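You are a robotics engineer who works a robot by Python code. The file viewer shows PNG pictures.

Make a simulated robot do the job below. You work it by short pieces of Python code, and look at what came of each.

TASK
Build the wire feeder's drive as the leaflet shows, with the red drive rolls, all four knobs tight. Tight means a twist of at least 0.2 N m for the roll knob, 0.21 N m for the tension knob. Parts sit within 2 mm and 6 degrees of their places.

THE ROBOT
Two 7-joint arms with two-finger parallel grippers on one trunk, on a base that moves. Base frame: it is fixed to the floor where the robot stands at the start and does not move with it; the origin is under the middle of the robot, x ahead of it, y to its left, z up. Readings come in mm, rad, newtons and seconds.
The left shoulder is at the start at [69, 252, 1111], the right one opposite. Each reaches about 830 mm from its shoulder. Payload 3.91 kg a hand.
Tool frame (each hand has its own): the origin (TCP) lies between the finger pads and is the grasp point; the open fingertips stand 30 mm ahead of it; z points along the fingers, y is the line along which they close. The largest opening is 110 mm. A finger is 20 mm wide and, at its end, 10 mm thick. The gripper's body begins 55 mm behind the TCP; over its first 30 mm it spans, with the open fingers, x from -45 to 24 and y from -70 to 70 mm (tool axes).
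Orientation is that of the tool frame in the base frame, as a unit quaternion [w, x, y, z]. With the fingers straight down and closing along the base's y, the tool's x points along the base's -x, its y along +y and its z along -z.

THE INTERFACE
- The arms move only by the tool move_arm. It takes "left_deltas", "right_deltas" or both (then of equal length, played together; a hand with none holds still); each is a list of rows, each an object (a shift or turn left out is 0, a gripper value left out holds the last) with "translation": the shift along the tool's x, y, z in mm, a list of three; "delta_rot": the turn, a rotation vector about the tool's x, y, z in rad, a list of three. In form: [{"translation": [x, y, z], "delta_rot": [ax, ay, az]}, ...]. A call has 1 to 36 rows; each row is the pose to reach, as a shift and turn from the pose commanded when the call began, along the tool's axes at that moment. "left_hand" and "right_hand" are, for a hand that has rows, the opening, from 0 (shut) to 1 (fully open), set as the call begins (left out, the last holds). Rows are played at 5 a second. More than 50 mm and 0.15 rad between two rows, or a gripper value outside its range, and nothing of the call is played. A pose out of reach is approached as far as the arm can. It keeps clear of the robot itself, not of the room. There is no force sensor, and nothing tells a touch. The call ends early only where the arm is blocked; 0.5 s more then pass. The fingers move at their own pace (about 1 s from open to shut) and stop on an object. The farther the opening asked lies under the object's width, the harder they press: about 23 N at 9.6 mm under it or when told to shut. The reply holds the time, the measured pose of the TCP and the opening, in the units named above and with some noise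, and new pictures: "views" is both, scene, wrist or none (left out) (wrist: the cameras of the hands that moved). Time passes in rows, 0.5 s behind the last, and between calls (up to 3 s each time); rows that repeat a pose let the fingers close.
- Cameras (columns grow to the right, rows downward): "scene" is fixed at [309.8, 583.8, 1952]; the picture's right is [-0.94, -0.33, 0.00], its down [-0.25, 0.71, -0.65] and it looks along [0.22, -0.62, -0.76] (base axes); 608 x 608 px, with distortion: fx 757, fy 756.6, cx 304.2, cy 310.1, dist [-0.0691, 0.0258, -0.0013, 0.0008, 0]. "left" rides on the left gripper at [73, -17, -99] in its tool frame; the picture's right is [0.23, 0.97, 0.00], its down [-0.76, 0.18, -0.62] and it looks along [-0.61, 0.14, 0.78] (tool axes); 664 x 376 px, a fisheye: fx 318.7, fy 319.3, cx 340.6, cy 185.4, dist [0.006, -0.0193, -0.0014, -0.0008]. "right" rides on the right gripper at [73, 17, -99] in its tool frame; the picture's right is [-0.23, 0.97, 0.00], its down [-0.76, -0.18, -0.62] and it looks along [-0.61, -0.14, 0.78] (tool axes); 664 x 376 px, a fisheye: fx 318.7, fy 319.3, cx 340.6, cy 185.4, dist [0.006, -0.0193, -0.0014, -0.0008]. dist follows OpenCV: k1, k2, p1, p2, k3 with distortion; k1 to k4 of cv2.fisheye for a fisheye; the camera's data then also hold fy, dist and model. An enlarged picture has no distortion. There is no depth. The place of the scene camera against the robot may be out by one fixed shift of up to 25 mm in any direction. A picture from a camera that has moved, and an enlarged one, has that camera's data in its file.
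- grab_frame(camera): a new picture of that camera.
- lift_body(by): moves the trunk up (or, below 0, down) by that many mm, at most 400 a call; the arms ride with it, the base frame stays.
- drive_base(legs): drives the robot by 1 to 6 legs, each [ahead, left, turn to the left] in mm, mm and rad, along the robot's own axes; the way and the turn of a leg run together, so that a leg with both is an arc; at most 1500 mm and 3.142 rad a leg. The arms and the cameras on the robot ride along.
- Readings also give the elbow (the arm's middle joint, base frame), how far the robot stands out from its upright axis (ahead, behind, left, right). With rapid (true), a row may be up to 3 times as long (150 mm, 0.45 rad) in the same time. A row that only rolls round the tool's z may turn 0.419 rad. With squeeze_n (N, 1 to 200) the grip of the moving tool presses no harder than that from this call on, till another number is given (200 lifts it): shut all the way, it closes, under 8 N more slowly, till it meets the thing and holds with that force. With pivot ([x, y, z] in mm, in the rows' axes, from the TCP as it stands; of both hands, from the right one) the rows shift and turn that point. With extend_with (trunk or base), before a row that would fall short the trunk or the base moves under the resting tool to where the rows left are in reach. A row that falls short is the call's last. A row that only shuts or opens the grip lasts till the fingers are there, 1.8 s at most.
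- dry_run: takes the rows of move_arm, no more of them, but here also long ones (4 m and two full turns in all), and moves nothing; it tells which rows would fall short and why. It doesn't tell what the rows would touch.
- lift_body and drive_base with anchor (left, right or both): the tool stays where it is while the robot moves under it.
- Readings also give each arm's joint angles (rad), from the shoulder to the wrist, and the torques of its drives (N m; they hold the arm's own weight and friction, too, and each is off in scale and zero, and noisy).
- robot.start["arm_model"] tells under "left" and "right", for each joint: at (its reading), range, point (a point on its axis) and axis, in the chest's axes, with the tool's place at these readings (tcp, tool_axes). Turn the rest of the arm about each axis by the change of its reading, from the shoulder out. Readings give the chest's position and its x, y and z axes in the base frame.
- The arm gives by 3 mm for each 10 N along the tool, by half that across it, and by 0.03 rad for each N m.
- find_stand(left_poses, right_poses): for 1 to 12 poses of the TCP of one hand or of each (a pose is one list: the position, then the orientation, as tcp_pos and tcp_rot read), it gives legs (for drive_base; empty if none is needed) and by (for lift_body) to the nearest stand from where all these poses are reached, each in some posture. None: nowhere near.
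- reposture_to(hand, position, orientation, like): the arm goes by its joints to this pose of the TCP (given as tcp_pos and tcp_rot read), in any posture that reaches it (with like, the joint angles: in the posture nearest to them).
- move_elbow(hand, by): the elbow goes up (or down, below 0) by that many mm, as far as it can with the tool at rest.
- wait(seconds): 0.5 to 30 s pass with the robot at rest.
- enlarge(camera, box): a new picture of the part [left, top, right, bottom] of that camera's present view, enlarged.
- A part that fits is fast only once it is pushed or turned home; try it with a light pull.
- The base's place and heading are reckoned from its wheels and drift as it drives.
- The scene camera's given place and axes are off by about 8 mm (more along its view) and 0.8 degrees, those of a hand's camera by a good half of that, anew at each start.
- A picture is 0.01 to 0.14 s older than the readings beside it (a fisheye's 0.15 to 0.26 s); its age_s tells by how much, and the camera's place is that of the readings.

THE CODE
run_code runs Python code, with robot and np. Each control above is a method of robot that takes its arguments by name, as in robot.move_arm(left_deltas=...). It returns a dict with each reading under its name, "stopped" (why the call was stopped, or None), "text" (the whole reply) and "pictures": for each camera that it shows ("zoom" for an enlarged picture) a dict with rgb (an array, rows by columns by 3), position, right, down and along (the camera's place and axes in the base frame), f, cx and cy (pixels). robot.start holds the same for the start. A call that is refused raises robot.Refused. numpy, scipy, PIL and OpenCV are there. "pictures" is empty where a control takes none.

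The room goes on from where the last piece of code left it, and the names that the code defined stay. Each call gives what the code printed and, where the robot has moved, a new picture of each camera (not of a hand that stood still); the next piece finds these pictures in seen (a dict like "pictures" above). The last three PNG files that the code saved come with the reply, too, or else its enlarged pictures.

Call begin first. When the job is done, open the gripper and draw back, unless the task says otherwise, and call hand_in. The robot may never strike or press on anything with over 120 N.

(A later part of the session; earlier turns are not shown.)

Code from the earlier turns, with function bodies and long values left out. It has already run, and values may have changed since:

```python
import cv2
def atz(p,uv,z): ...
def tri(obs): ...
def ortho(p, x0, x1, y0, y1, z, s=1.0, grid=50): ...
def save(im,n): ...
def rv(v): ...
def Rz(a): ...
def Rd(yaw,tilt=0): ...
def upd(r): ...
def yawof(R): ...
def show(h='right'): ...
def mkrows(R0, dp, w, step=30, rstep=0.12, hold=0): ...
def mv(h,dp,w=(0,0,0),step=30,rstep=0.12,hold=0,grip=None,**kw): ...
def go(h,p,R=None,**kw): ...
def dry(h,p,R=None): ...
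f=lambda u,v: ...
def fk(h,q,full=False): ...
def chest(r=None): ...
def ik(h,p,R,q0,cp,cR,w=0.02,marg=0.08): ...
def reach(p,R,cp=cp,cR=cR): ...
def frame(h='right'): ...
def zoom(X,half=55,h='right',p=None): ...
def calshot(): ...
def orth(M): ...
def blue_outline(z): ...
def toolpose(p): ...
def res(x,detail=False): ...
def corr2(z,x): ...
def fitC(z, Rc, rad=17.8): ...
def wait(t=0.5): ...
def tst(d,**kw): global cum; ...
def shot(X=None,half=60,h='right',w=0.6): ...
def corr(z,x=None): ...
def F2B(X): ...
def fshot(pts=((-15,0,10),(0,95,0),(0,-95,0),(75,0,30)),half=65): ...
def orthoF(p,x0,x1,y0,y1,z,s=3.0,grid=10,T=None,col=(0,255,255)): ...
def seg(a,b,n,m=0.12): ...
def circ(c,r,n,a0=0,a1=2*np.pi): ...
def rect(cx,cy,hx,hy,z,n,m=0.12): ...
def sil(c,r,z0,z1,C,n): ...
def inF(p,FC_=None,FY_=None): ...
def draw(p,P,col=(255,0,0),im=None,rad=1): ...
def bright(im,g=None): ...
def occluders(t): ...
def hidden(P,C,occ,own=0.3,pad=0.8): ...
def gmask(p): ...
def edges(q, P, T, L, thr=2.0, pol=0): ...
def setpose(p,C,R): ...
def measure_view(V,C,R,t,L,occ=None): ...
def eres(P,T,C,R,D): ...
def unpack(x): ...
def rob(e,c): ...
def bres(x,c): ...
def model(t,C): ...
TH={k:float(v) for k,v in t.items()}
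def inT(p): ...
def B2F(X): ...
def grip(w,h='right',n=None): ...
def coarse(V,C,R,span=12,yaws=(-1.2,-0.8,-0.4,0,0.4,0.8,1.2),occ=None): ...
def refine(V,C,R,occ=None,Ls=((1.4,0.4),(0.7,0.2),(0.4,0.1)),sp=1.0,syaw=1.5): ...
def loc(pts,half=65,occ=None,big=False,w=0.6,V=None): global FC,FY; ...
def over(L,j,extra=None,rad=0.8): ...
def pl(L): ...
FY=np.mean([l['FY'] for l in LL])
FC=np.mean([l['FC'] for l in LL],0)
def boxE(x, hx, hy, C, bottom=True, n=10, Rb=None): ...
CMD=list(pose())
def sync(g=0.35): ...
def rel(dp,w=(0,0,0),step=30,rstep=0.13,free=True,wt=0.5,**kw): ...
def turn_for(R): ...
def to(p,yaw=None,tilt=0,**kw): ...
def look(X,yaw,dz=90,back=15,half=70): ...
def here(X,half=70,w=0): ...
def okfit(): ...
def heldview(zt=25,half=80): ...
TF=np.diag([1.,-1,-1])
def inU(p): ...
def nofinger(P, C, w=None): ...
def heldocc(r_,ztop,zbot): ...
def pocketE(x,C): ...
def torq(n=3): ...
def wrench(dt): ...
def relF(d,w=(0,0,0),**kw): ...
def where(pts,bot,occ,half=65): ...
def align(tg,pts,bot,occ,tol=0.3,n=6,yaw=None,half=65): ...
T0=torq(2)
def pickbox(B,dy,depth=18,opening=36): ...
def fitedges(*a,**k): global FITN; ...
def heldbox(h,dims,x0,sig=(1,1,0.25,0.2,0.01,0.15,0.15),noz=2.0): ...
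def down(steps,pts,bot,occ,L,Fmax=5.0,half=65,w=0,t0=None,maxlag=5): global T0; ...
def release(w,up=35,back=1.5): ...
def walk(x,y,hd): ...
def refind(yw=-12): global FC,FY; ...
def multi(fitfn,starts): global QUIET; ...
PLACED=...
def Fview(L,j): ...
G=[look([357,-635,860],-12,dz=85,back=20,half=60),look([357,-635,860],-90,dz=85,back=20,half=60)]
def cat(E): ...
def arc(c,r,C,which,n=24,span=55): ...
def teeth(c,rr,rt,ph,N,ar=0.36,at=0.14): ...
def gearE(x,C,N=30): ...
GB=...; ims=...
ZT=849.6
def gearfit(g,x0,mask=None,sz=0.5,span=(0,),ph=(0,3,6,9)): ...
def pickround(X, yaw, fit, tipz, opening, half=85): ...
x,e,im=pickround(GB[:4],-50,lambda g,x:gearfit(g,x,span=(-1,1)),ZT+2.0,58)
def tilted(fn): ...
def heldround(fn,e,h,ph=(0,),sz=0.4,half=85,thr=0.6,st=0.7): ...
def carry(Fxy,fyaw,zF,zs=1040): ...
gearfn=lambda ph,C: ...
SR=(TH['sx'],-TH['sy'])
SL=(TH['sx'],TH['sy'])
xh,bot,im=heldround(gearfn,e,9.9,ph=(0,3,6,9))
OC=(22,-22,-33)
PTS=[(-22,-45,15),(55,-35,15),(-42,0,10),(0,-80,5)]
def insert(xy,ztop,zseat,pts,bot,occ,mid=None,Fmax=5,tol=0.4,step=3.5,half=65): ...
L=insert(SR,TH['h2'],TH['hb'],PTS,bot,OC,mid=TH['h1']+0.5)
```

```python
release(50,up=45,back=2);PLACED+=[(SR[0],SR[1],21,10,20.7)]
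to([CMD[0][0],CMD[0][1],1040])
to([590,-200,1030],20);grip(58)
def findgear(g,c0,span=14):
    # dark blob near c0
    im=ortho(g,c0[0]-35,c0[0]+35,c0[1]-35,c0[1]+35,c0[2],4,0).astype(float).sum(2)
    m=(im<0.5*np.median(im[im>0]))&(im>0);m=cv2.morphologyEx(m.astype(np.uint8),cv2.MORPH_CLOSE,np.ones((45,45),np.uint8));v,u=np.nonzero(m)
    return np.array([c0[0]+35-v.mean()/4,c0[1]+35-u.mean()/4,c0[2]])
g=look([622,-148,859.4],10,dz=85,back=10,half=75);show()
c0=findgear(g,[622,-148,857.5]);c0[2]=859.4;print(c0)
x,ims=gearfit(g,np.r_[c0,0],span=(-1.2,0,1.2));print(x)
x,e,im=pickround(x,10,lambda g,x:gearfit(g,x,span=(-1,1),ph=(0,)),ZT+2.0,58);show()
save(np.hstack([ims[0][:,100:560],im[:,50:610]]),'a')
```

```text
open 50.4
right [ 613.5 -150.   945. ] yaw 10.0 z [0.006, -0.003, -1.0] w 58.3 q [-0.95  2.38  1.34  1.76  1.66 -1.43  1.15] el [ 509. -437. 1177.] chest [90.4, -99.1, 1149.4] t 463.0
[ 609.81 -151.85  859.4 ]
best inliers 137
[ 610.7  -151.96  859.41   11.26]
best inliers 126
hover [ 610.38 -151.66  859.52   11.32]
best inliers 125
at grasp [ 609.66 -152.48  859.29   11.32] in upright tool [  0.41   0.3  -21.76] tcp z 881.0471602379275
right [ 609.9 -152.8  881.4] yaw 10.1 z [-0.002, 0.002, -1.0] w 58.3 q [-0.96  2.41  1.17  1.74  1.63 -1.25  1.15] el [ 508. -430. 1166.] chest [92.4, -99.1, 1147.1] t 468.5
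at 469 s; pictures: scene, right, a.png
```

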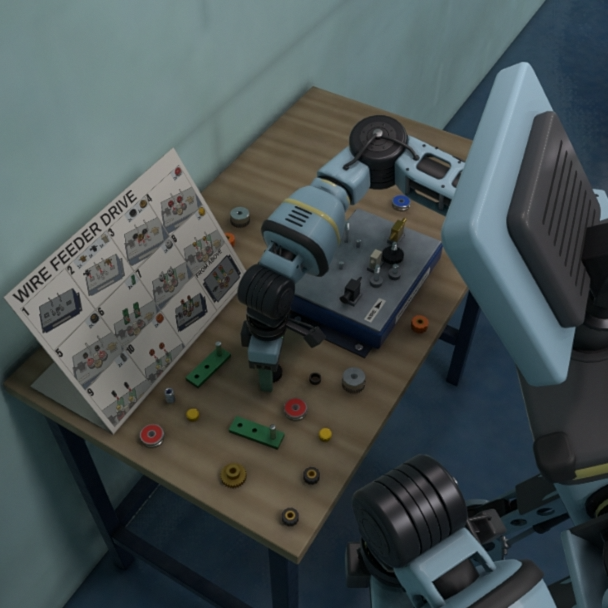

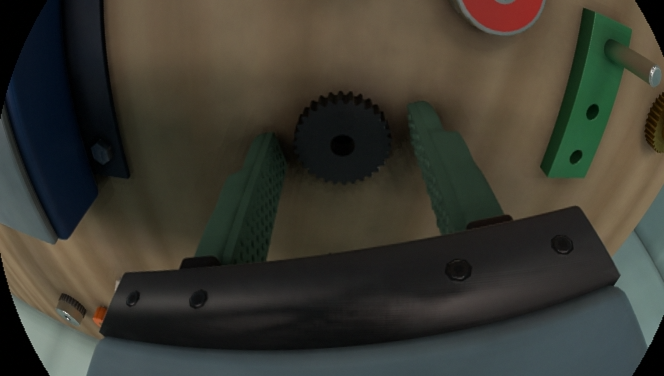

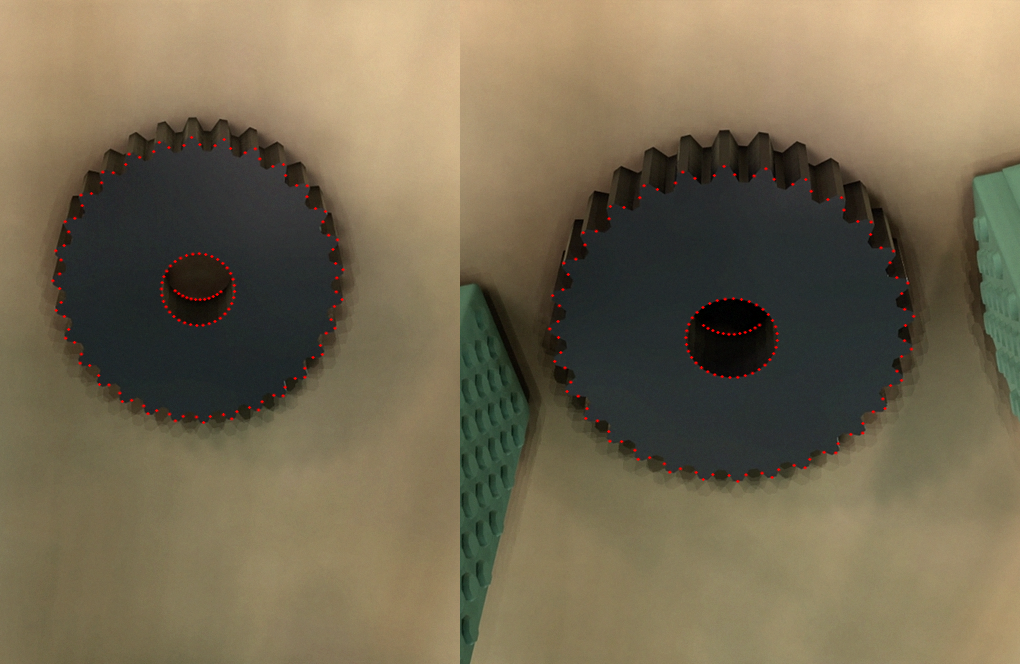

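```python
print(grip(0))
carry(SL,95.5,TH['h2']+31.7+10)
xh,bot,im=heldround(gearfn,e,9.9,ph=(1,))
PTSL=[(-22,25,15),(55,35,15),(-42,0,10),(-48,85,0)]
L=where(PTSL,bot,OC);pl(L);print(L['b'])
if FITN>60 and L['n']>60 and np.hypot(*(L['b'][:2]-SL))<3:
    L=insert(SL,TH['h2'],TH['hb']+0.9,PTSL,bot,OC,mid=TH['h1']+0.5,step=5)
print('phase',(yawof(L['Rt'])+xh[3])%12)
save(np.hstack([im[100:560,50:610],over(L,1)[200:660,50:610]]),'a')
```

```text
38.2
right [ 480.3 -376.7  993.8] yaw 83.4 z [0.001, 0.001, -1.0] w 38.2 q [-0.66  1.53  1.27  2.38  1.67 -1.69 -0.34] el [ 324. -638. 1142.] chest [89.7, -98.8, 1152.5] t 478.6
best inliers 108
held [  0.43  -0.14 -21.82   1.38   0.05   0.1 ] bottom [  0.41  -0.13 -31.72]
loc tcpF [-21.16  35.19  89.91] n 161 / 239 med 0.086 sd [0.08 0.08 0.14] FC [ 494.09 -415.38  903.52] FY -11.81
[-21.18  34.79  58.19]
 align [-21.19  34.79  58.21] n 161 med 0.091 sd [0.08 0.08 0.14] yaw 95.29
 align [-20.15  34.09  50.7 ] n 145 med 0.096 sd [0.07 0.08 0.13] yaw 95.29
 align [-20.51  35.    49.89] n 148 med 0.101 sd [0.07 0.08 0.13] yaw 95.31
 down [-20.26  34.93  45.63] lag -0.3 F [ 0.01 -0.08  0.13] t7 -0.01 n 148 w 38.2
 down [-20.63  35.75  41.43] lag -0.5 F [0.05 0.09 0.14] t7 -0.00 n 138 w 38.2
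 down [-20.37  35.24  38.02] lag 0.0 F [0.18 0.   0.1 ] t7 -0.01 n 158 w 38.2
 down [-20.92  34.78  33.63] lag -0.4 F [ 0.1  -0.22  0.34] t7 -0.02 n 162 w 38.2
 align [-20.89  34.84  33.68] n 162 med 0.077 sd [0.05 0.06 0.12] yaw 95.29
 align [-20.9   34.82  33.66] n 167 med 0.073 sd [0.05 0.06 0.12] yaw 95.29
 align [-20.89  34.81  33.66] n 165 med 0.072 sd [0.05 0.06 0.12] yaw 95.29
 down [-20.03  34.6   31.53] lag -0.1 F [-1.02 -0.91  0.09] t7 -0.01 n 142 w 38.2
 down [-20.02  34.59  30.13] lag -0.0 F [ 0.15 -0.21 -0.09] t7 -0.01 n 159 w 38.2
 down [-20.03  34.56  28.88] lag 0.2 F [ 0.17 -0.26 -0.14] t7 -0.00 n 158 w 38.2
 down [-20.06  34.68  24.86] lag 0.4 F [-2.11 -2.3   0.21] t7 -0.01 n 150 w 38.2
 down [-20.04  34.65  20.12] lag -0.2 F [ 0.27 -0.18  0.13] t7 -0.00 n 146 w 38.2
 down [-20.04  34.62  16.68] lag 0.5 F [-2.18 -1.47  0.12] t7 -0.01 n 135 w 38.2
 down [-20.03  34.55  12.15] lag 0.2 F [ 0.34 -0.22 -0.31] t7 -0.01 n 120 w 38.2
 down [-20.02  34.49  10.77] lag 0.3 F [ 0.26 -0.26 -0.32] t7 -0.00 n 129 w 38.2
 down [-20.    34.56  10.73] lag 1.8 F [-2.23 -1.7   3.14] t7 -0.01 n 117 w 38.2
 down [-20.01  34.58  10.7 ] lag 2.7 F [-2.77 -3.07  7.77] t7 -0.01 n 118 w 38.2
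phase 0.728572248050142
at 521 s; pictures: scene, right, a.png
```

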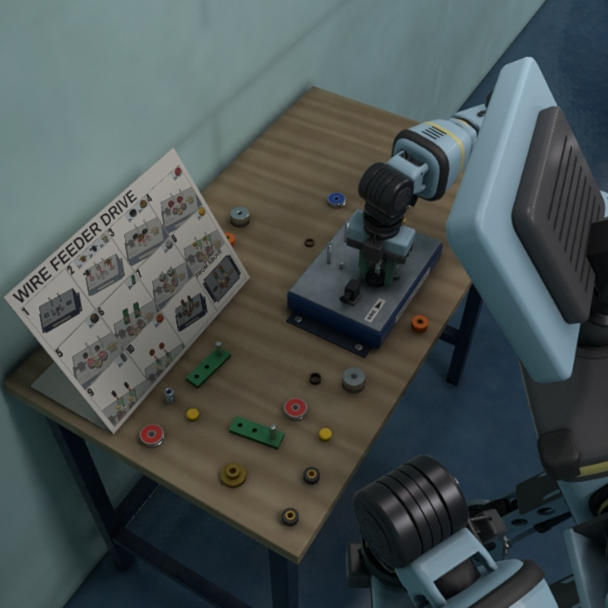

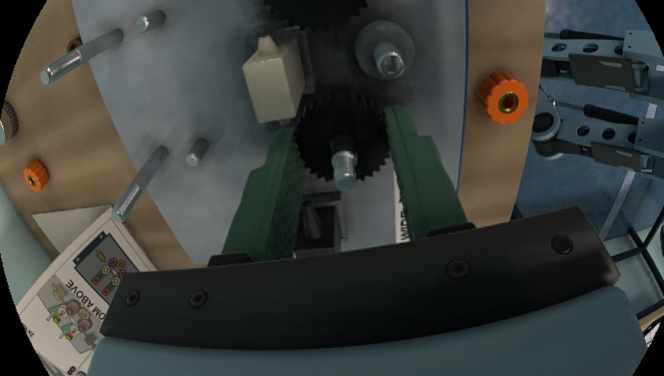

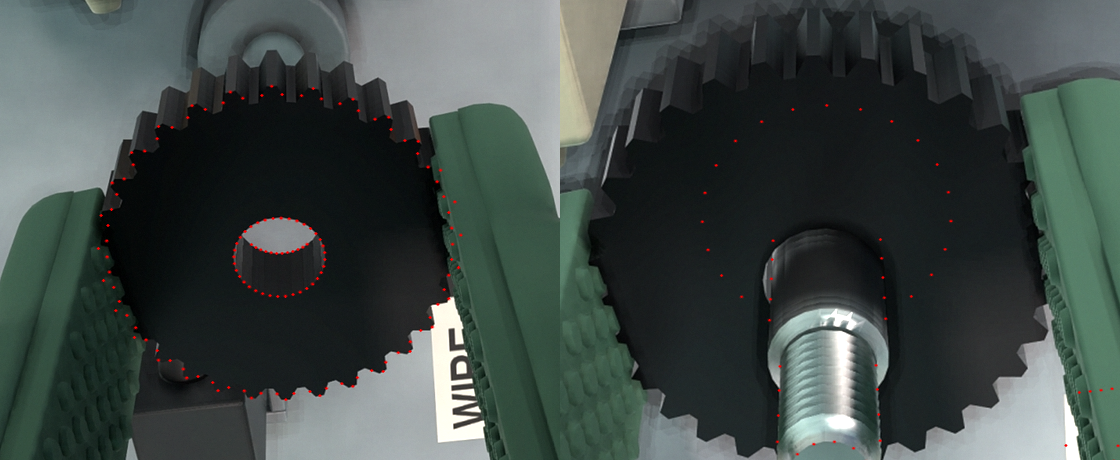

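```python
release(50,up=45,back=2);PLACED+=[(SL[0],SL[1],21,10,20.7)]
to([CMD[0][0],CMD[0][1],1060]);to([480,-450,1070],-12);grip(110)
walk(-10,84,30);refind();show()
to([560,-100,1040],10)
G=[look([600,62,870],10,dz=85,back=15,half=65),look([600,62,870],100,dz=85,back=15,half=65)];show()
save(np.hstack([bright(g['rgb']) for g in G]),'a')
```

```text
open 50.3
base [-4.7, 80.2, 0.517]
loc tcpF [-27.71   2.17 137.69] n 196 / 326 med 0.118 sd [0.14 0.12 0.15] FC [ 494.45 -419.55  904.78] FY -12.21
FC [ 495.07 -419.88  904.51] -12.027822400314198 [196, 312, 276]
right [ 463.  -416.1 1030. ] yaw -11.8 z [0.002, -0.0, -1.0] w 109.8 q [-0.77  0.97  1.68  1.88  1.5  -2.    0.4 ] el [ 184. -442. 1092.] chest [31.3, 97.0, 1152.0] t 541.0
right [604.2  47.1 955.3] yaw 100.1 z [-0.003, -0.0, -1.0] w 109.8 q [-0.86  2.18  1.23  1.74  1.7  -1.42 -0.49] el [ 481. -230. 1187.] chest [31.3, 97.1, 1152.0] t 550.4
at 550 s; pictures: scene, right, left, a.png
```

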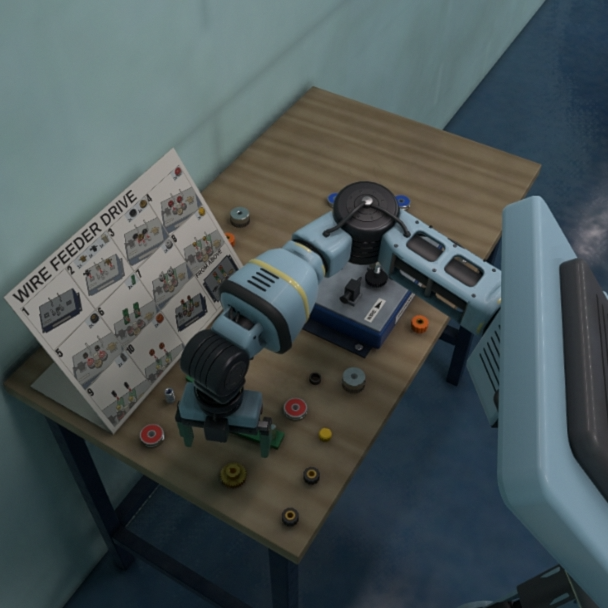

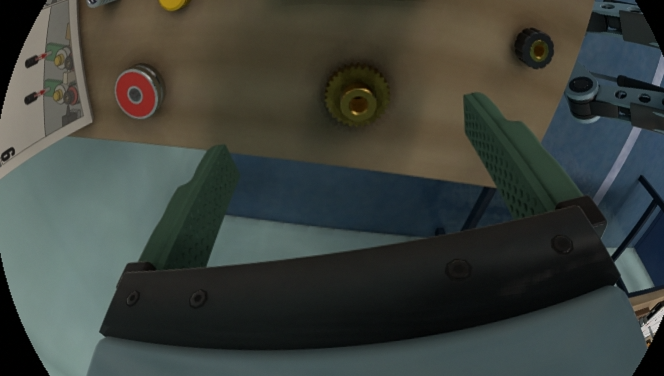

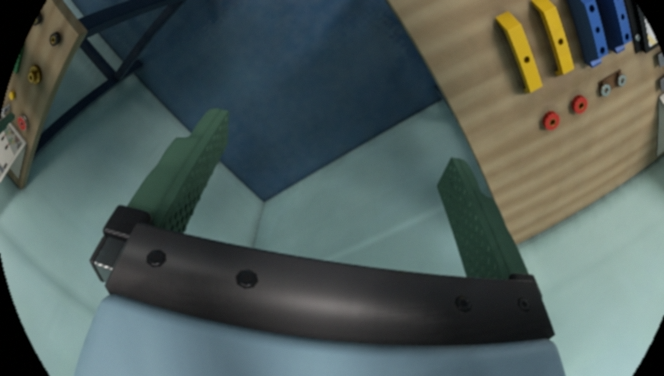

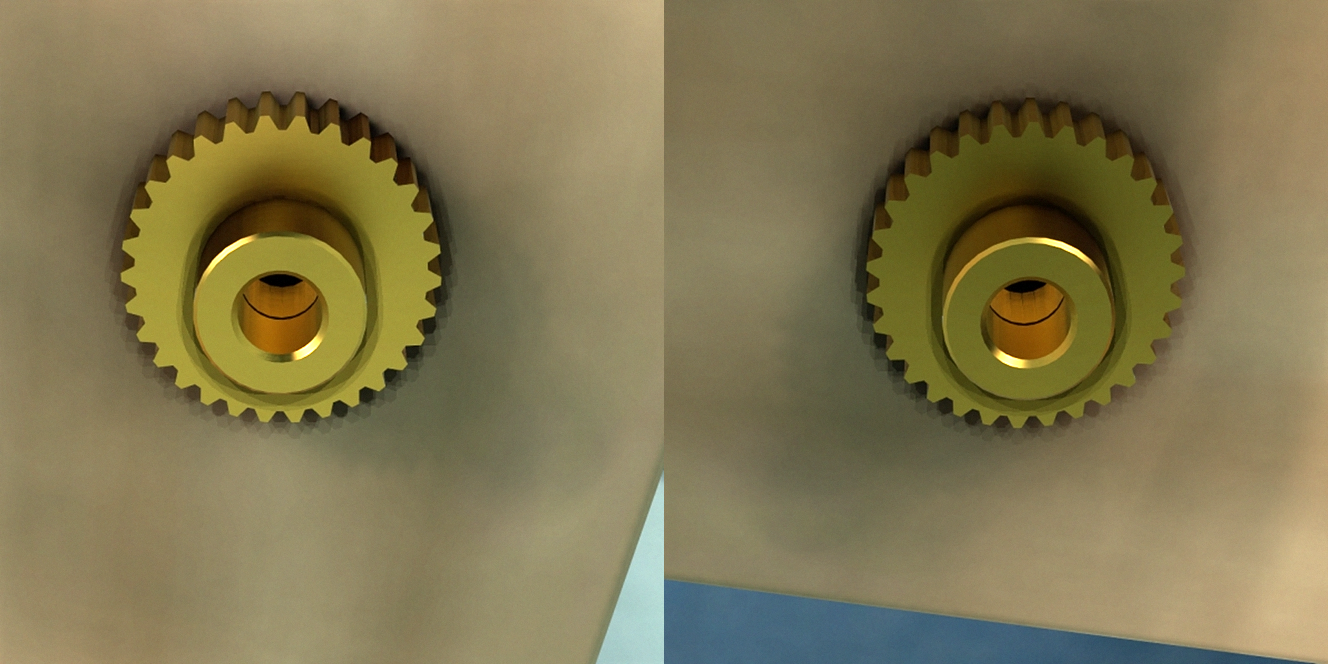

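```python
c0,er=tri([(G[0],(280,316)),(G[1],(365,322))]);print(c0,er)
def brassE(x,C):
    c=np.array(x[:3])
    return cat([teeth(c-[0,0,x[4]],x[5],x[6],x[3],30,0.38,0.14),arc(c,x[7],C,'all',30),arc(c,x[8],C,'all',30),arc(c-[0,0,0.8],x[8]-0.8,C,'far',12,80)])
BR,ims=multi(lambda s_:fitedges(G,brassE,np.r_[c0,s_,c0[2]-ZT-10,19,20.9,10.3,6.1],[1,1,1,2,2,.3,.3,1,1],Ls=((1.0,0.3),(0.5,0.2),(0.35,0.1))),[0,3,6,9]);print(BR)
def genfit(E,P,ph=(0,),span=(-1,1),sz=0.5,thr=0.8):
    return lambda g,x0:multi(lambda s_:fitedges([g],lambda x,C:E(np.r_[x,P[4:]],C),np.r_[x0[0]+s_[1],x0[1]+s_[2],x0[2],x0[3]+s_[0]],[1,1,sz,2],vsig=0.001,Ls=((1.2,0.4),(0.6,0.2),(0.35,0.1)),thr=thr),[(p_,a,b) for p_ in ph for a in span for b in span])
x,e,im=pickround(BR[:4],60,genfit(brassE,BR),ZT+10+1.8,40);show()
save(np.hstack([ims[0][60:560,80:500],im[60:560,50:610]]),'a')
```

```text
[594.68  56.44 871.58] [0.67, 0.67]
best inliers 300
[594.7   56.43 871.73   2.    11.79  19.08  20.98  10.86   6.12]
best inliers 142
hover [594.09  56.66 871.01   2.02]
best inliers 127
at grasp [594.23  57.71 870.37   2.03] in upright tool [  0.92   0.31 -20.92] tcp z 891.2860662731696
right [594.9  58.  891.5] yaw 59.9 z [0.0, 0.0, -1.0] w 40.1 q [-0.94  2.22  1.14  1.74  1.63 -1.26  0.26] el [ 490. -218. 1172.] chest [32.2, 96.5, 1153.9] t 558.0
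at 558 s; pictures: scene, right, a.png
```

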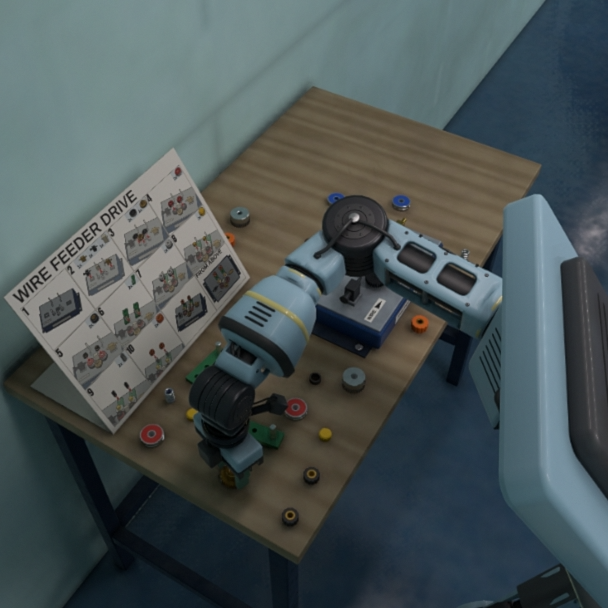

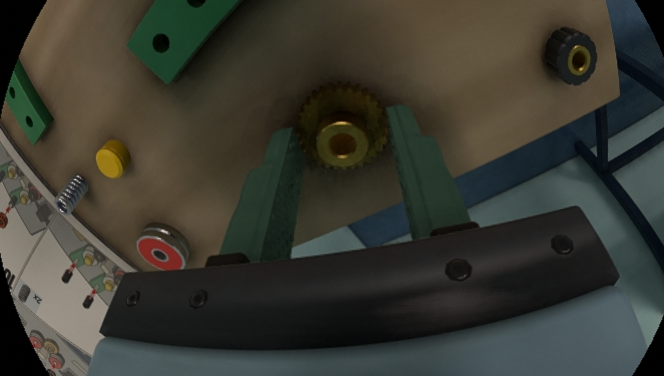

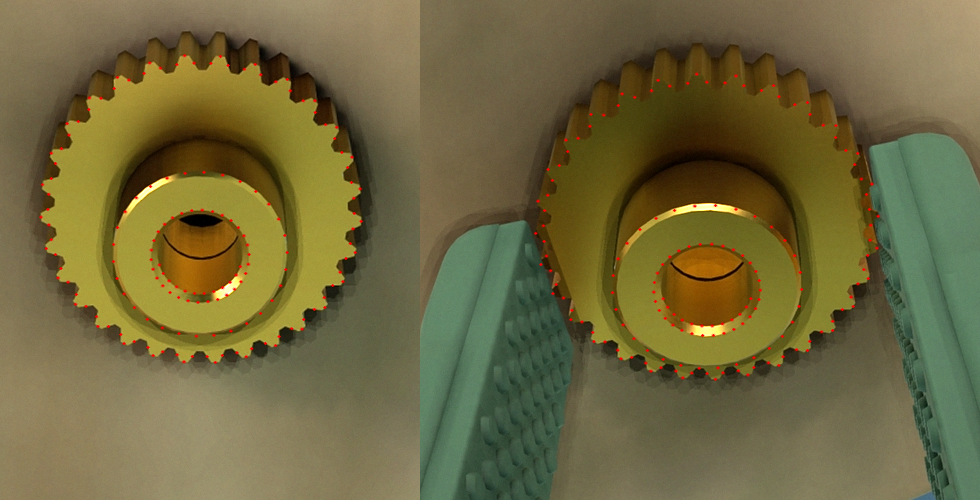

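```python
print(grip(0))
SB=(TH['bx'],0)
carry(SB,0.3,TH['hb2']+42.7+12)
brfn=lambda ph,C:brassE(np.r_[0,0,0,ph,BR[4:]],C)
xh,bot,im=heldround(brfn,e,21.7,ph=(2,))
OC=(22,-20,-43)
PTB=[(-45,0,15),(-20,45,30),(-20,-45,30),(-48,85,0)]
L=where(PTB,bot,OC);pl(L);print(L['b'],'phase',(yawof(L['Rt'])+xh[3])%12)
save(np.hstack([im[60:560,50:610],over(L,1)[100:600,50:610]]),'a')
if FITN>60 and L['n']>60 and np.hypot(*(L['b'][:2]-SB))<3:
    L=insert(SB,TH['hb2'],TH['hb']+0.9,PTB,bot,OC,step=2.5)
save(over(L,1),'b')
```

```text
21.5
right [ 453.2 -411.   986.7] yaw -11.7 z [0.002, 0.002, -1.0] w 21.5 q [-0.77  0.9   1.56  1.95  1.46 -1.89  0.41] el [ 162. -440. 1084.] chest [32.0, 96.8, 1154.8] t 569.5
best inliers 89
held [  0.82  -0.06 -21.21   2.02  -0.08  -0.15] bottom [  0.87  -0.08 -42.91]
loc tcpF [-42.38   0.35  83.59] n 151 / 246 med 0.091 sd [0.13 0.09 0.17] FC [ 494.72 -420.34  903.32] FY -11.96
[-43.13   0.52  40.68] phase 2.230054665689893
 align [-43.13   0.52  40.67] n 151 med 0.093 sd [0.13 0.09 0.17] yaw 0.20
 align [-40.74  -0.12  30.14] n 152 med 0.076 sd [0.12 0.08 0.16] yaw 0.21
 align [-40.73  -0.11  30.14] n 151 med 0.083 sd [0.12 0.08 0.16] yaw 0.22
 align [-41.64  -0.7   29.76] n 143 med 0.098 sd [0.12 0.08 0.15] yaw 0.18
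 down [-40.99   0.24  28.13] lag 0.4 F [0.01 0.08 0.47] t7 0.00 n 148 w 21.5
 down [-41.42  -0.13  26.37] lag 0.1 F [-0.27  0.29  0.14] t7 -0.01 n 145 w 21.5
 down [-41.4   -0.13  24.98] lag 0.2 F [-0.34  0.28  0.09] t7 -0.01 n 141 w 21.5
 down [-41.42  -0.13  23.33] lag 0.7 F [-0.29  0.22  0.36] t7 0.01 n 137 w 21.5
 down [-41.17  -0.03  21.12] lag 0.6 F [-0.14  0.19 -0.04] t7 -0.01 n 140 w 21.5
 down [-41.23  -0.07  19.04] lag 0.7 F [-0.37  0.23  0.02] t7 -0.01 n 137 w 21.5
 down [-41.24  -0.05  16.86] lag 0.6 F [-0.2   0.04  0.4 ] t7 0.00 n 139 w 21.5
 down [-41.44   0.41  14.51] lag 0.4 F [-0.11  0.01  0.22] t7 -0.01 n 144 w 21.5
 down [-41.37   0.34  12.89] lag 0.9 F [-0.02 -0.13 -0.22] t7 -0.01 n 141 w 21.5
 down [-41.39   0.24  11.31] lag 0.8 F [-0.18 -0.12  0.13] t7 -0.01 n 139 w 21.5
 down [-41.44   0.18  10.6 ] lag 1.6 F [-0.2  -0.55  4.02] t7 0.00 n 121 w 21.5
 down [-41.46   0.17  10.68] lag 2.7 F [-0.29 -0.64  6.43] t7 0.01 n 129 w 21.5
at 604 s; pictures: scene, right, a.png, b.png
```

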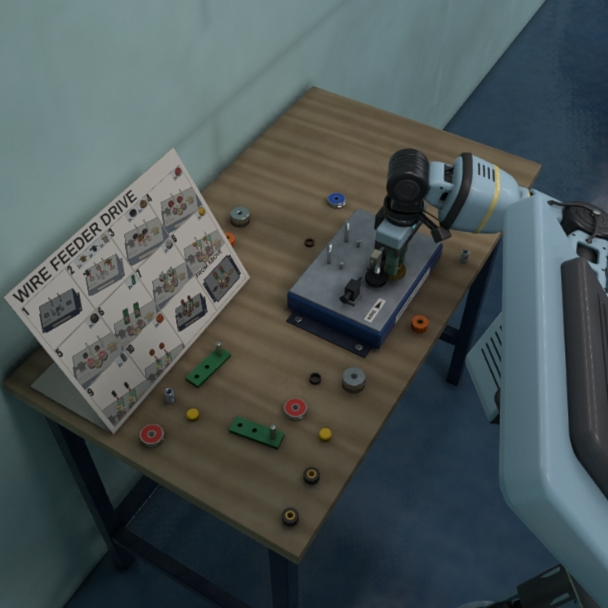

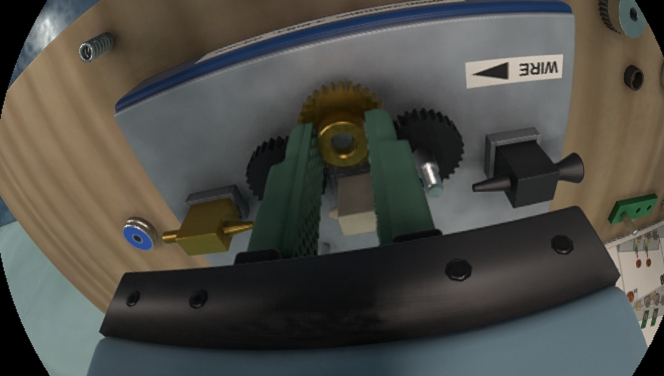

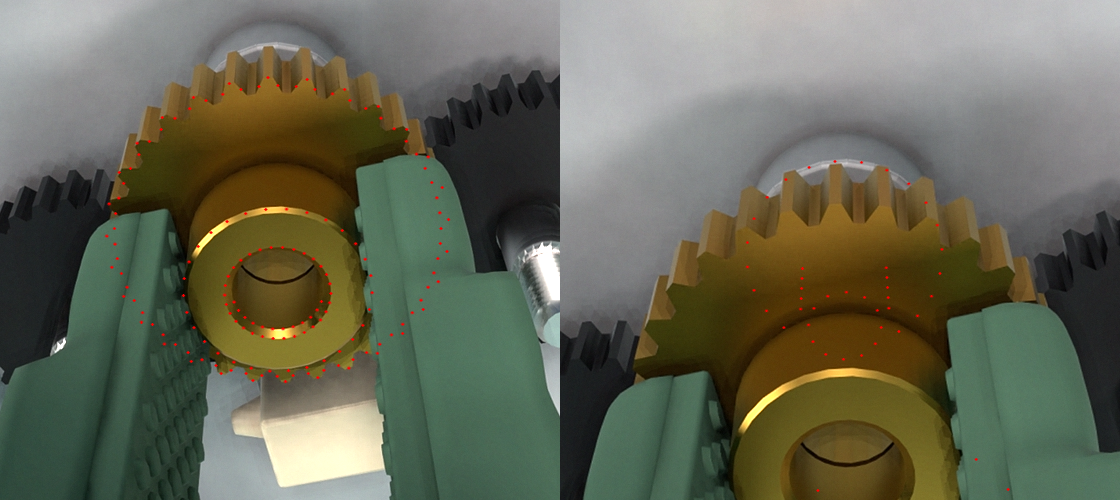

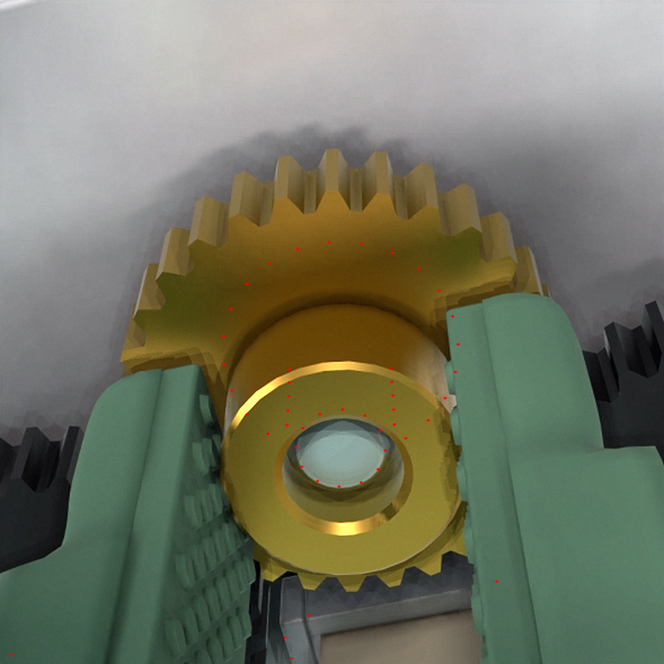

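```python
release(31,up=40,back=2);PLACED+=[(SB[0],0,21,10,20.7),(SB[0],0,11,10,32.4)]
to([CMD[0][0],CMD[0][1],1015]);grip(110)
to([462,-410,1015],-12);z=here(F2B([-25,0,20]),100)
to([520,-200,1030],10)
G=[look([548,-85,863],10,dz=85,back=15,half=65),look([548,-85,863],100,dz=85,back=15,half=65)];show()
save(np.hstack([bright(z['rgb'])[50:560],bright(G[0]['rgb'])[50:560,100:560]]),'a')
def red_outline(z):
    im=z['rgb'].astype(np.float32)
    b=cv2.GaussianBlur((im[...,0]-im[...,1])/(im.sum(2)+30),(0,0),0.8)
    cs,_=cv2.findContours((b>0.22).astype(np.uint8),cv2.RETR_EXTERNAL,cv2.CHAIN_APPROX_NONE)
    c=max(cs,key=cv2.contourArea);return c[:,0,:].astype(float)
def circfit(X):
    A=np.c_[2*X[:,:2],np.ones(len(X))];so=np.linalg.lstsq(A,(X[:,:2]**2).sum(1),rcond=None)[0]
    return so[:2],np.sqrt(so[2]+so[0]**2+so[1]**2)
for g in G: print(circfit(atz(g,red_outline(g),863)))
```

```text
open 31.0
right [551.3 -99.4 948.3] yaw 99.7 z [-0.004, 0.001, -1.0] w 110.0 q [-0.73  1.7   1.13  2.06  1.59 -1.5  -0.61] el [ 395. -364. 1158.] chest [31.9, 96.9, 1154.8] t 620.1
(array([540.65, -94.98]), np.float64(17.622521772609858))
(array([541.53, -93.63]), np.float64(17.755413049120914))
at 620 s; pictures: scene, right, a.png
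```

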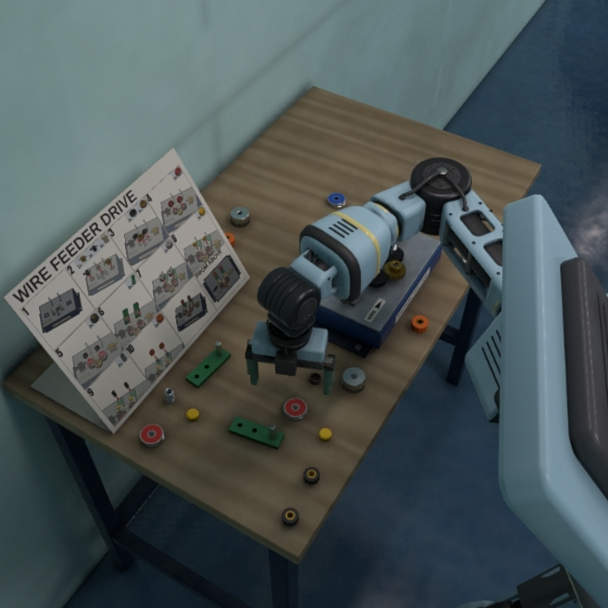

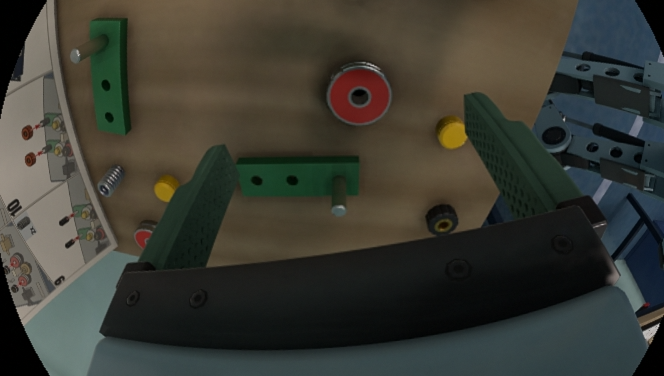

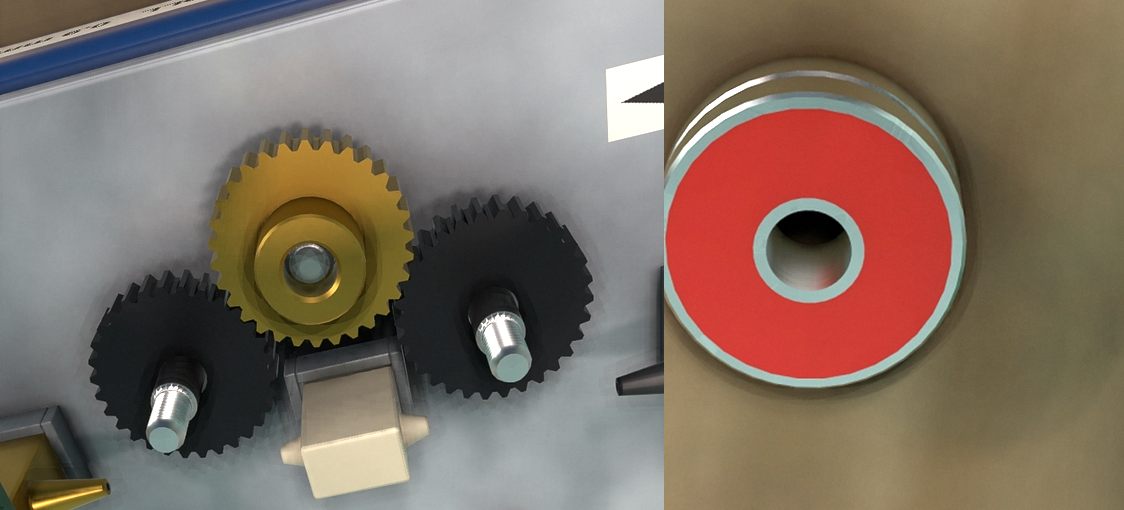

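```python
def rollE(x,C):
    c=np.array(x[:3])
    return cat([arc(c,x[4],C,'all',48),arc(c,x[5],C,'all',30),arc(c,x[6],C,'all',30)])
RR,ims=fitedges(G,rollE,[541.1,-94.3,863,0,17.75,6.8,5.25],[1,1,1,1,.3,.5,.5],Ls=((1.0,0.3),(0.5,0.2),(0.35,0.1)))
HR=RR[2]-ZT
x,e,im0=pickround(RR[:4],100,genfit(rollE,RR),ZT+2.2,54);show()
rollfn=lambda ph,C:rollE(np.r_[0,0,0,ph,RR[4:]],C)
assert np.hypot(e[0],e[1])<2.5
print(grip(0))
carry(SR,90,TH['h2']+32.3+10)
xh,bot,im=heldround(rollfn,e,13.5)
OC=(21,-18,-33)
PTS=[(-22,-45,25),(55,-35,15),(80,-35,45),(-75,-20,0)]
L=where(PTS,bot,OC);pl(L);print(L['b'])
save(np.hstack([im0[100:560,50:610],im[100:560,50:610]]),'a')
```

```text
fit [541.11 -94.43 863.3    0.    17.77   6.92   5.32] sd [0.3  0.3  0.64 1.   0.07 0.04 0.03] in 216/216 med 0.013 shift [ 0.43  0.54  0.35 -0.43 -0.52 -0.4 ]
best inliers 108
hover [541.75 -94.55 863.24  -0.  ]
best inliers 108
at grasp [542.23 -94.52 862.64  -0.  ] in upright tool [  1.05   0.25 -19.55] tcp z 882.1915458947587
right [541.9 -93.8 881.7] yaw 99.8 z [0.004, 0.002, -1.0] w 53.5 q [-0.83  1.72  1.02  2.08  1.47 -1.31 -0.56] el [ 399. -360. 1148.] chest [31.9, 96.9, 1154.8] t 626.4
39.4
right [ 467.2 -450.3  994.1] yaw 78.0 z [-0.002, -0.004, -1.0] w 39.4 q [-0.75  0.94  1.59  1.78  1.42 -1.92 -1.29] el [ 176. -442. 1085.] chest [32.0, 96.9, 1154.8] t 637.2
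best inliers 108
held [  1.07   0.   -19.74   0.    -0.24  -0.11] bottom [  1.09  -0.06 -33.24]
loc tcpF [-19.93 -35.43  91.37] n 128 / 172 med 0.055 sd [0.16 0.15 0.16] FC [ 494.18 -419.12  903.27] FY -12.01
[-20.02 -36.7   58.14]
at 637 s; pictures: scene, right, a.png
```

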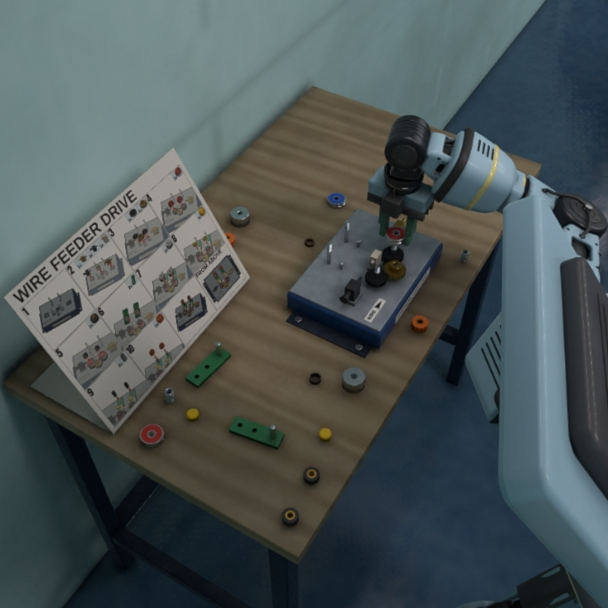

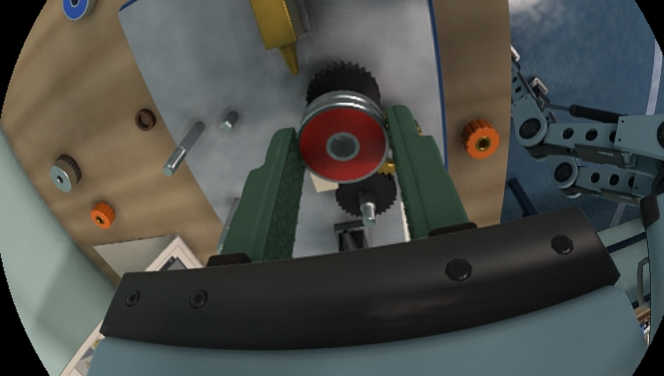

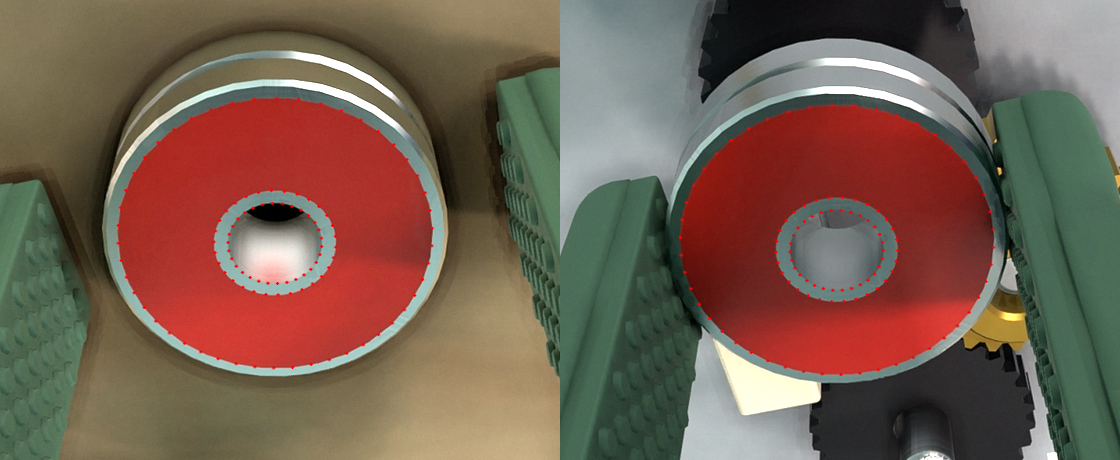

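```python
L=insert(SR,TH['h2'],20.6,PTS,bot,OC,mid=TH['h1']+1,step=4)
i1=over(L,1)
assert abs(L['b'][2]-20.6)<1.3
release(50,up=35,back=2);PLACED+=[(SR[0],SR[1],19.8,20,34.3)]
to([CMD[0][0],CMD[0][1],1030]);to([600,-100,1030],10)
print(dry('right',[755,40,950],Rd(0))['text'],dry('right',[765,42,880],Rd(0))['text'])
g=look([760,40,863],0,dz=90,back=30,half=75);show()
print(circfit(atz(g,red_outline(g),863)))
save(np.hstack([i1[100:600],bright(g['rgb'])[100:600]]),'a')
```

```text
align [-20.02 -36.7   58.14] n 131 med 0.054 sd [0.16 0.15 0.16] yaw 89.99
 align [-19.75 -34.75  50.63] n 131 med 0.056 sd [0.15 0.14 0.16] yaw 90.00
 align [-19.75 -34.74  50.63] n 127 med 0.053 sd [0.15 0.14 0.17] yaw 90.00
 align [-20.25 -34.06  50.19] n 127 med 0.059 sd [0.15 0.13 0.16] yaw 90.04
 down [-20.77 -34.58  46.36] lag 0.0 F [-0.06 -0.07 -0.17] t7 0.01 n 126 w 39.4
 down [-20.46 -34.55  42.68] lag 0.2 F [-0.01 -0.07 -0.06] t7 -0.02 n 127 w 39.4
 down [-20.75 -33.75  38.25] lag -0.4 F [ 0.07 -0.07 -0.6 ] t7 0.00 n 122 w 39.4
 down [-20.94 -34.05  34.62] lag -0.2 F [-0.04 -0.   -0.42] t7 0.00 n 128 w 39.4
 align [-20.94 -34.05  34.62] n 131 med 0.06 sd [0.09 0.1  0.15] yaw 90.00
 align [-20.92 -34.03  34.61] n 128 med 0.064 sd [0.09 0.1  0.15] yaw 90.00
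 align [-20.28 -34.92  34.12] n 127 med 0.063 sd [0.11 0.11 0.14] yaw 90.01
 down [-20.25 -34.93  32.69] lag 0.6 F [ 0.02  0.02 -0.49] t7 0.00 n 127 w 39.4
 down [-20.74 -35.26  31.12] lag 0.5 F [ 1.26  0.37 -0.02] t7 -0.00 n 129 w 39.4
 down [-20.77 -34.99  30.04] lag 0.9 F [ 0.09  0.05 -0.28] t7 0.01 n 128 w 39.4
 down [-20.16 -35.37  26.93] lag 1.3 F [-0.08  0.29 -0.39] t7 0.00 n 120 w 39.4
 down [-20.16 -35.34  22.87] lag 0.8 F [-0.14  0.11 -0.64] t7 -0.01 n 115 w 39.4
 down [-20.18 -35.35  22.32] lag 1.7 F [-0.15  0.17 -0.41] t7 0.00 n 120 w 39.4
 down [-20.62 -35.61  20.98] lag 1.9 F [1.83 2.91 2.06] t7 0.01 n 125 w 39.4
 down [-20.61 -35.62  20.98] lag 2.9 F [1.73 2.86 2.44] t7 -0.01 n 125 w 39.4
 down [-20.62 -35.55  20.89] lag 3.8 F [2.37 0.63 5.09] t7 0.00 n 117 w 39.4
open 49.9
every row is in reach every row is in reach
right [728.4  38.6 955.7] yaw -0.1 z [-0.002, -0.002, -1.0] w 49.9 q [-0.91  2.38  1.24  1.12  1.78 -1.46  0.83] el [ 502. -168. 1176.] chest [34.3, 98.6, 1145.5] t 689.1
(array([751.41,  34.57]), np.float64(17.654345928146576))
at 689 s; pictures: scene, right, a.png
```

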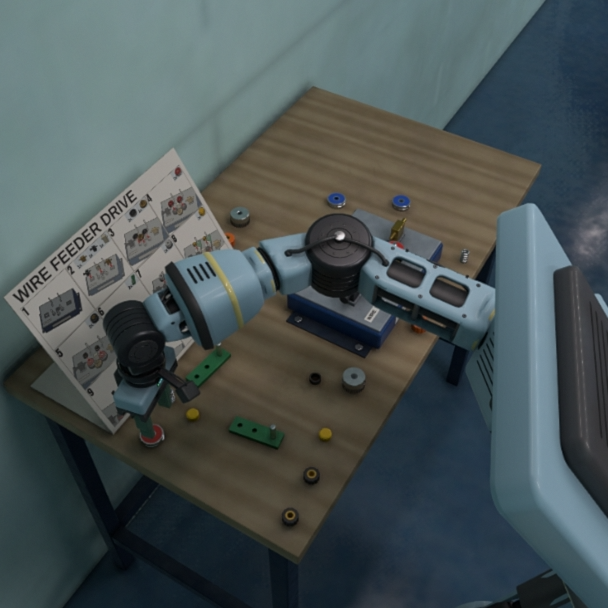

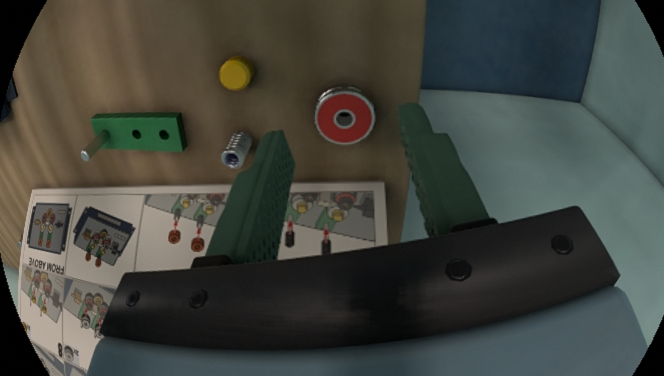

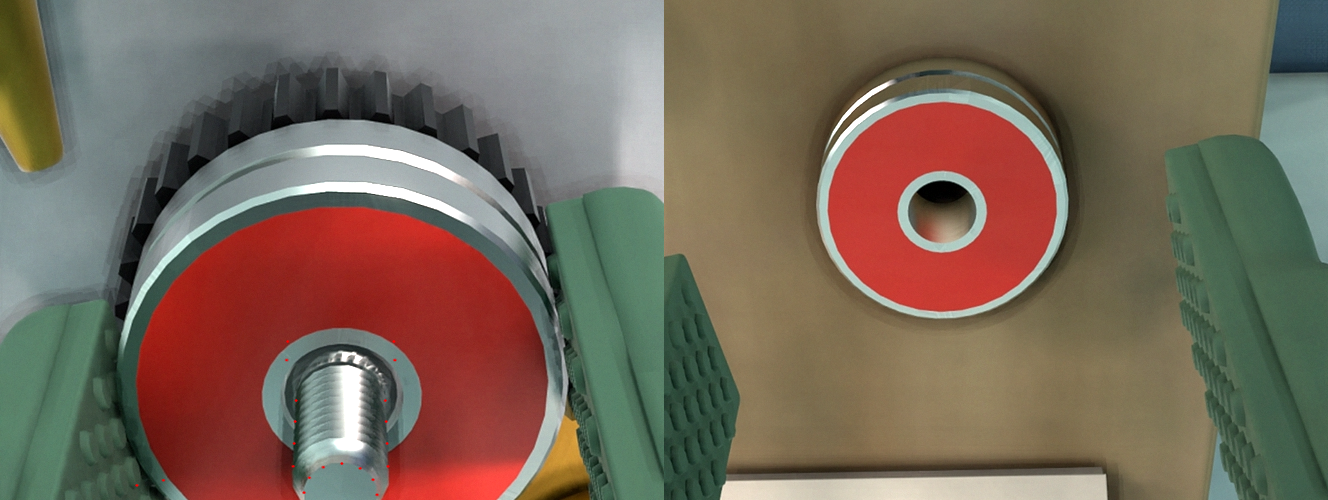

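```python
x,e,im0=pickround([751.4,34.6,863,0],-8,genfit(rollE,RR),ZT+2.2,54);show()
assert np.hypot(e[0],e[1])<2.5
print(grip(0))
to(CMD[0]+[0,0,25],step=6);to([700,20,990],step=20)
carry(SL,92,TH['h2']+32.3+10)
xh,bot,im=heldround(rollfn,e,13.5)
PTSL=[(-22,25,25),(55,35,15),(80,35,45),(-48,85,0)]
L=where(PTSL,bot,OC);pl(L);print(L['b'])
assert FITN>60 and L['n']>60 and np.hypot(*(L['b'][:2]-SL))<3
L=insert(SL,TH['h2'],20.6,PTSL,bot,OC,mid=TH['h1']+1,step=4)
save(np.hstack([im[100:560,50:610],over(L,1)[200:660]]),'a')
```

```text
best inliers 108
hover [751.8   34.89 863.28  -0.  ]
best inliers 107
at grasp [751.66  34.97 862.8   -0.  ] in upright tool [  0.39   0.19 -18.78] tcp z 881.5759579778476
right [752.8  35.9 881.1] yaw -7.9 z [-0.002, 0.0, -1.0] w 54.3 q [-1.06  2.45  1.21  0.93  1.81 -1.33  0.86] el [ 510. -139. 1141.] chest [34.3, 98.6, 1145.5] t 695.4
37.9
right [ 483.5 -382.8  992.9] yaw 80.0 z [-0.003, 0.0, -1.0] w 37.9 q [-0.75  1.01  1.57  1.94  1.5  -1.91 -1.09] el [ 199. -440. 1086.] chest [34.4, 98.5, 1145.6] t 709.3
best inliers 106
held [  0.35  -0.06 -18.85  -0.     0.     0.2 ] bottom [  0.31  -0.05 -32.35]
loc tcpF [-18.96  34.18  89.47] n 113 / 164 med 0.067 sd [0.19 0.18 0.22] FC [ 494.67 -419.98  903.61] FY -12.02
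[-19.1   33.9   57.12]
 align [-19.09  33.9   57.12] n 115 med 0.064 sd [0.19 0.18 0.22] yaw 92.02
 align [-19.57  34.22  50.94] n 126 med 0.06 sd [0.18 0.16 0.2 ] yaw 92.03
 align [-21.19  36.13  49.79] n 49 med 0.159 sd [0.18 0.17 0.21] yaw 92.02
 align [-19.41  33.44  50.77] n 122 med 0.068 sd [0.18 0.16 0.2 ] yaw 92.03
 down [-19.38  35.1   47.26] lag 0.3 F [ 0.09  0.15 -0.06] t7 0.01 n 45 w 37.9
 down [-19.9   34.52  42.25] lag -0.8 F [ 0.12 -0.04 -0.42] t7 0.00 n 56 w 37.9
 down [-19.45  33.7   39.25] lag -0.0 F [ 0.04  0.02 -0.26] t7 0.00 n 120 w 37.9
 down [-19.24  33.61  36.06] lag 0.6 F [ 0.11 -0.02 -0.38] t7 0.02 n 120 w 37.9
 align [-19.25  33.59  36.07] n 121 med 0.076 sd [0.17 0.16 0.17] yaw 92.03
 align [-19.7   34.46  35.65] n 118 med 0.075 sd [0.17 0.16 0.17] yaw 92.00
 align [-20.5   33.87  36.08] n 121 med 0.063 sd [0.15 0.13 0.16] yaw 91.99
 down [-20.93  34.54  34.48] lag 0.4 F [ 0.13 -0.04 -0.  ] t7 0.00 n 138 w 37.9
 down [-20.67  36.54  32.13] lag -0.5 F [ 1.6  -1.88  1.42] t7 0.02 n 53 w 37.9
 down [-20.69  36.29  32.01] lag 0.9 F [ 3.22 -0.71  3.57] t7 0.02 n 56 w 37.9
 down [-20.6   35.78  26.96] lag -1.1 F [ 0.19 -0.   -0.44] t7 0.02 n 43 w 37.9
 down [-20.51  34.56  25.06] lag -0.0 F [ 0.08 -0.07 -0.42] t7 -0.01 n 133 w 37.9
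 down [-20.75  34.16  22.36] lag 0.3 F [ 0.17  0.09 -0.4 ] t7 0.02 n 137 w 37.9
 down [-20.73  35.09  20.52] lag -0.1 F [ 1.79 -1.27 -0.07] t7 0.02 n 76 w 37.9
 down [-20.69  35.19  20.31] lag 1.2 F [ 0.48 -0.69  3.49] t7 0.01 n 77 w 37.9
 down [-20.63  35.64  19.72] lag 1.6 F [ 0.05 -0.97  6.05] t7 -0.01 n 51 w 37.9
at 749 s; pictures: scene, right, a.png
```

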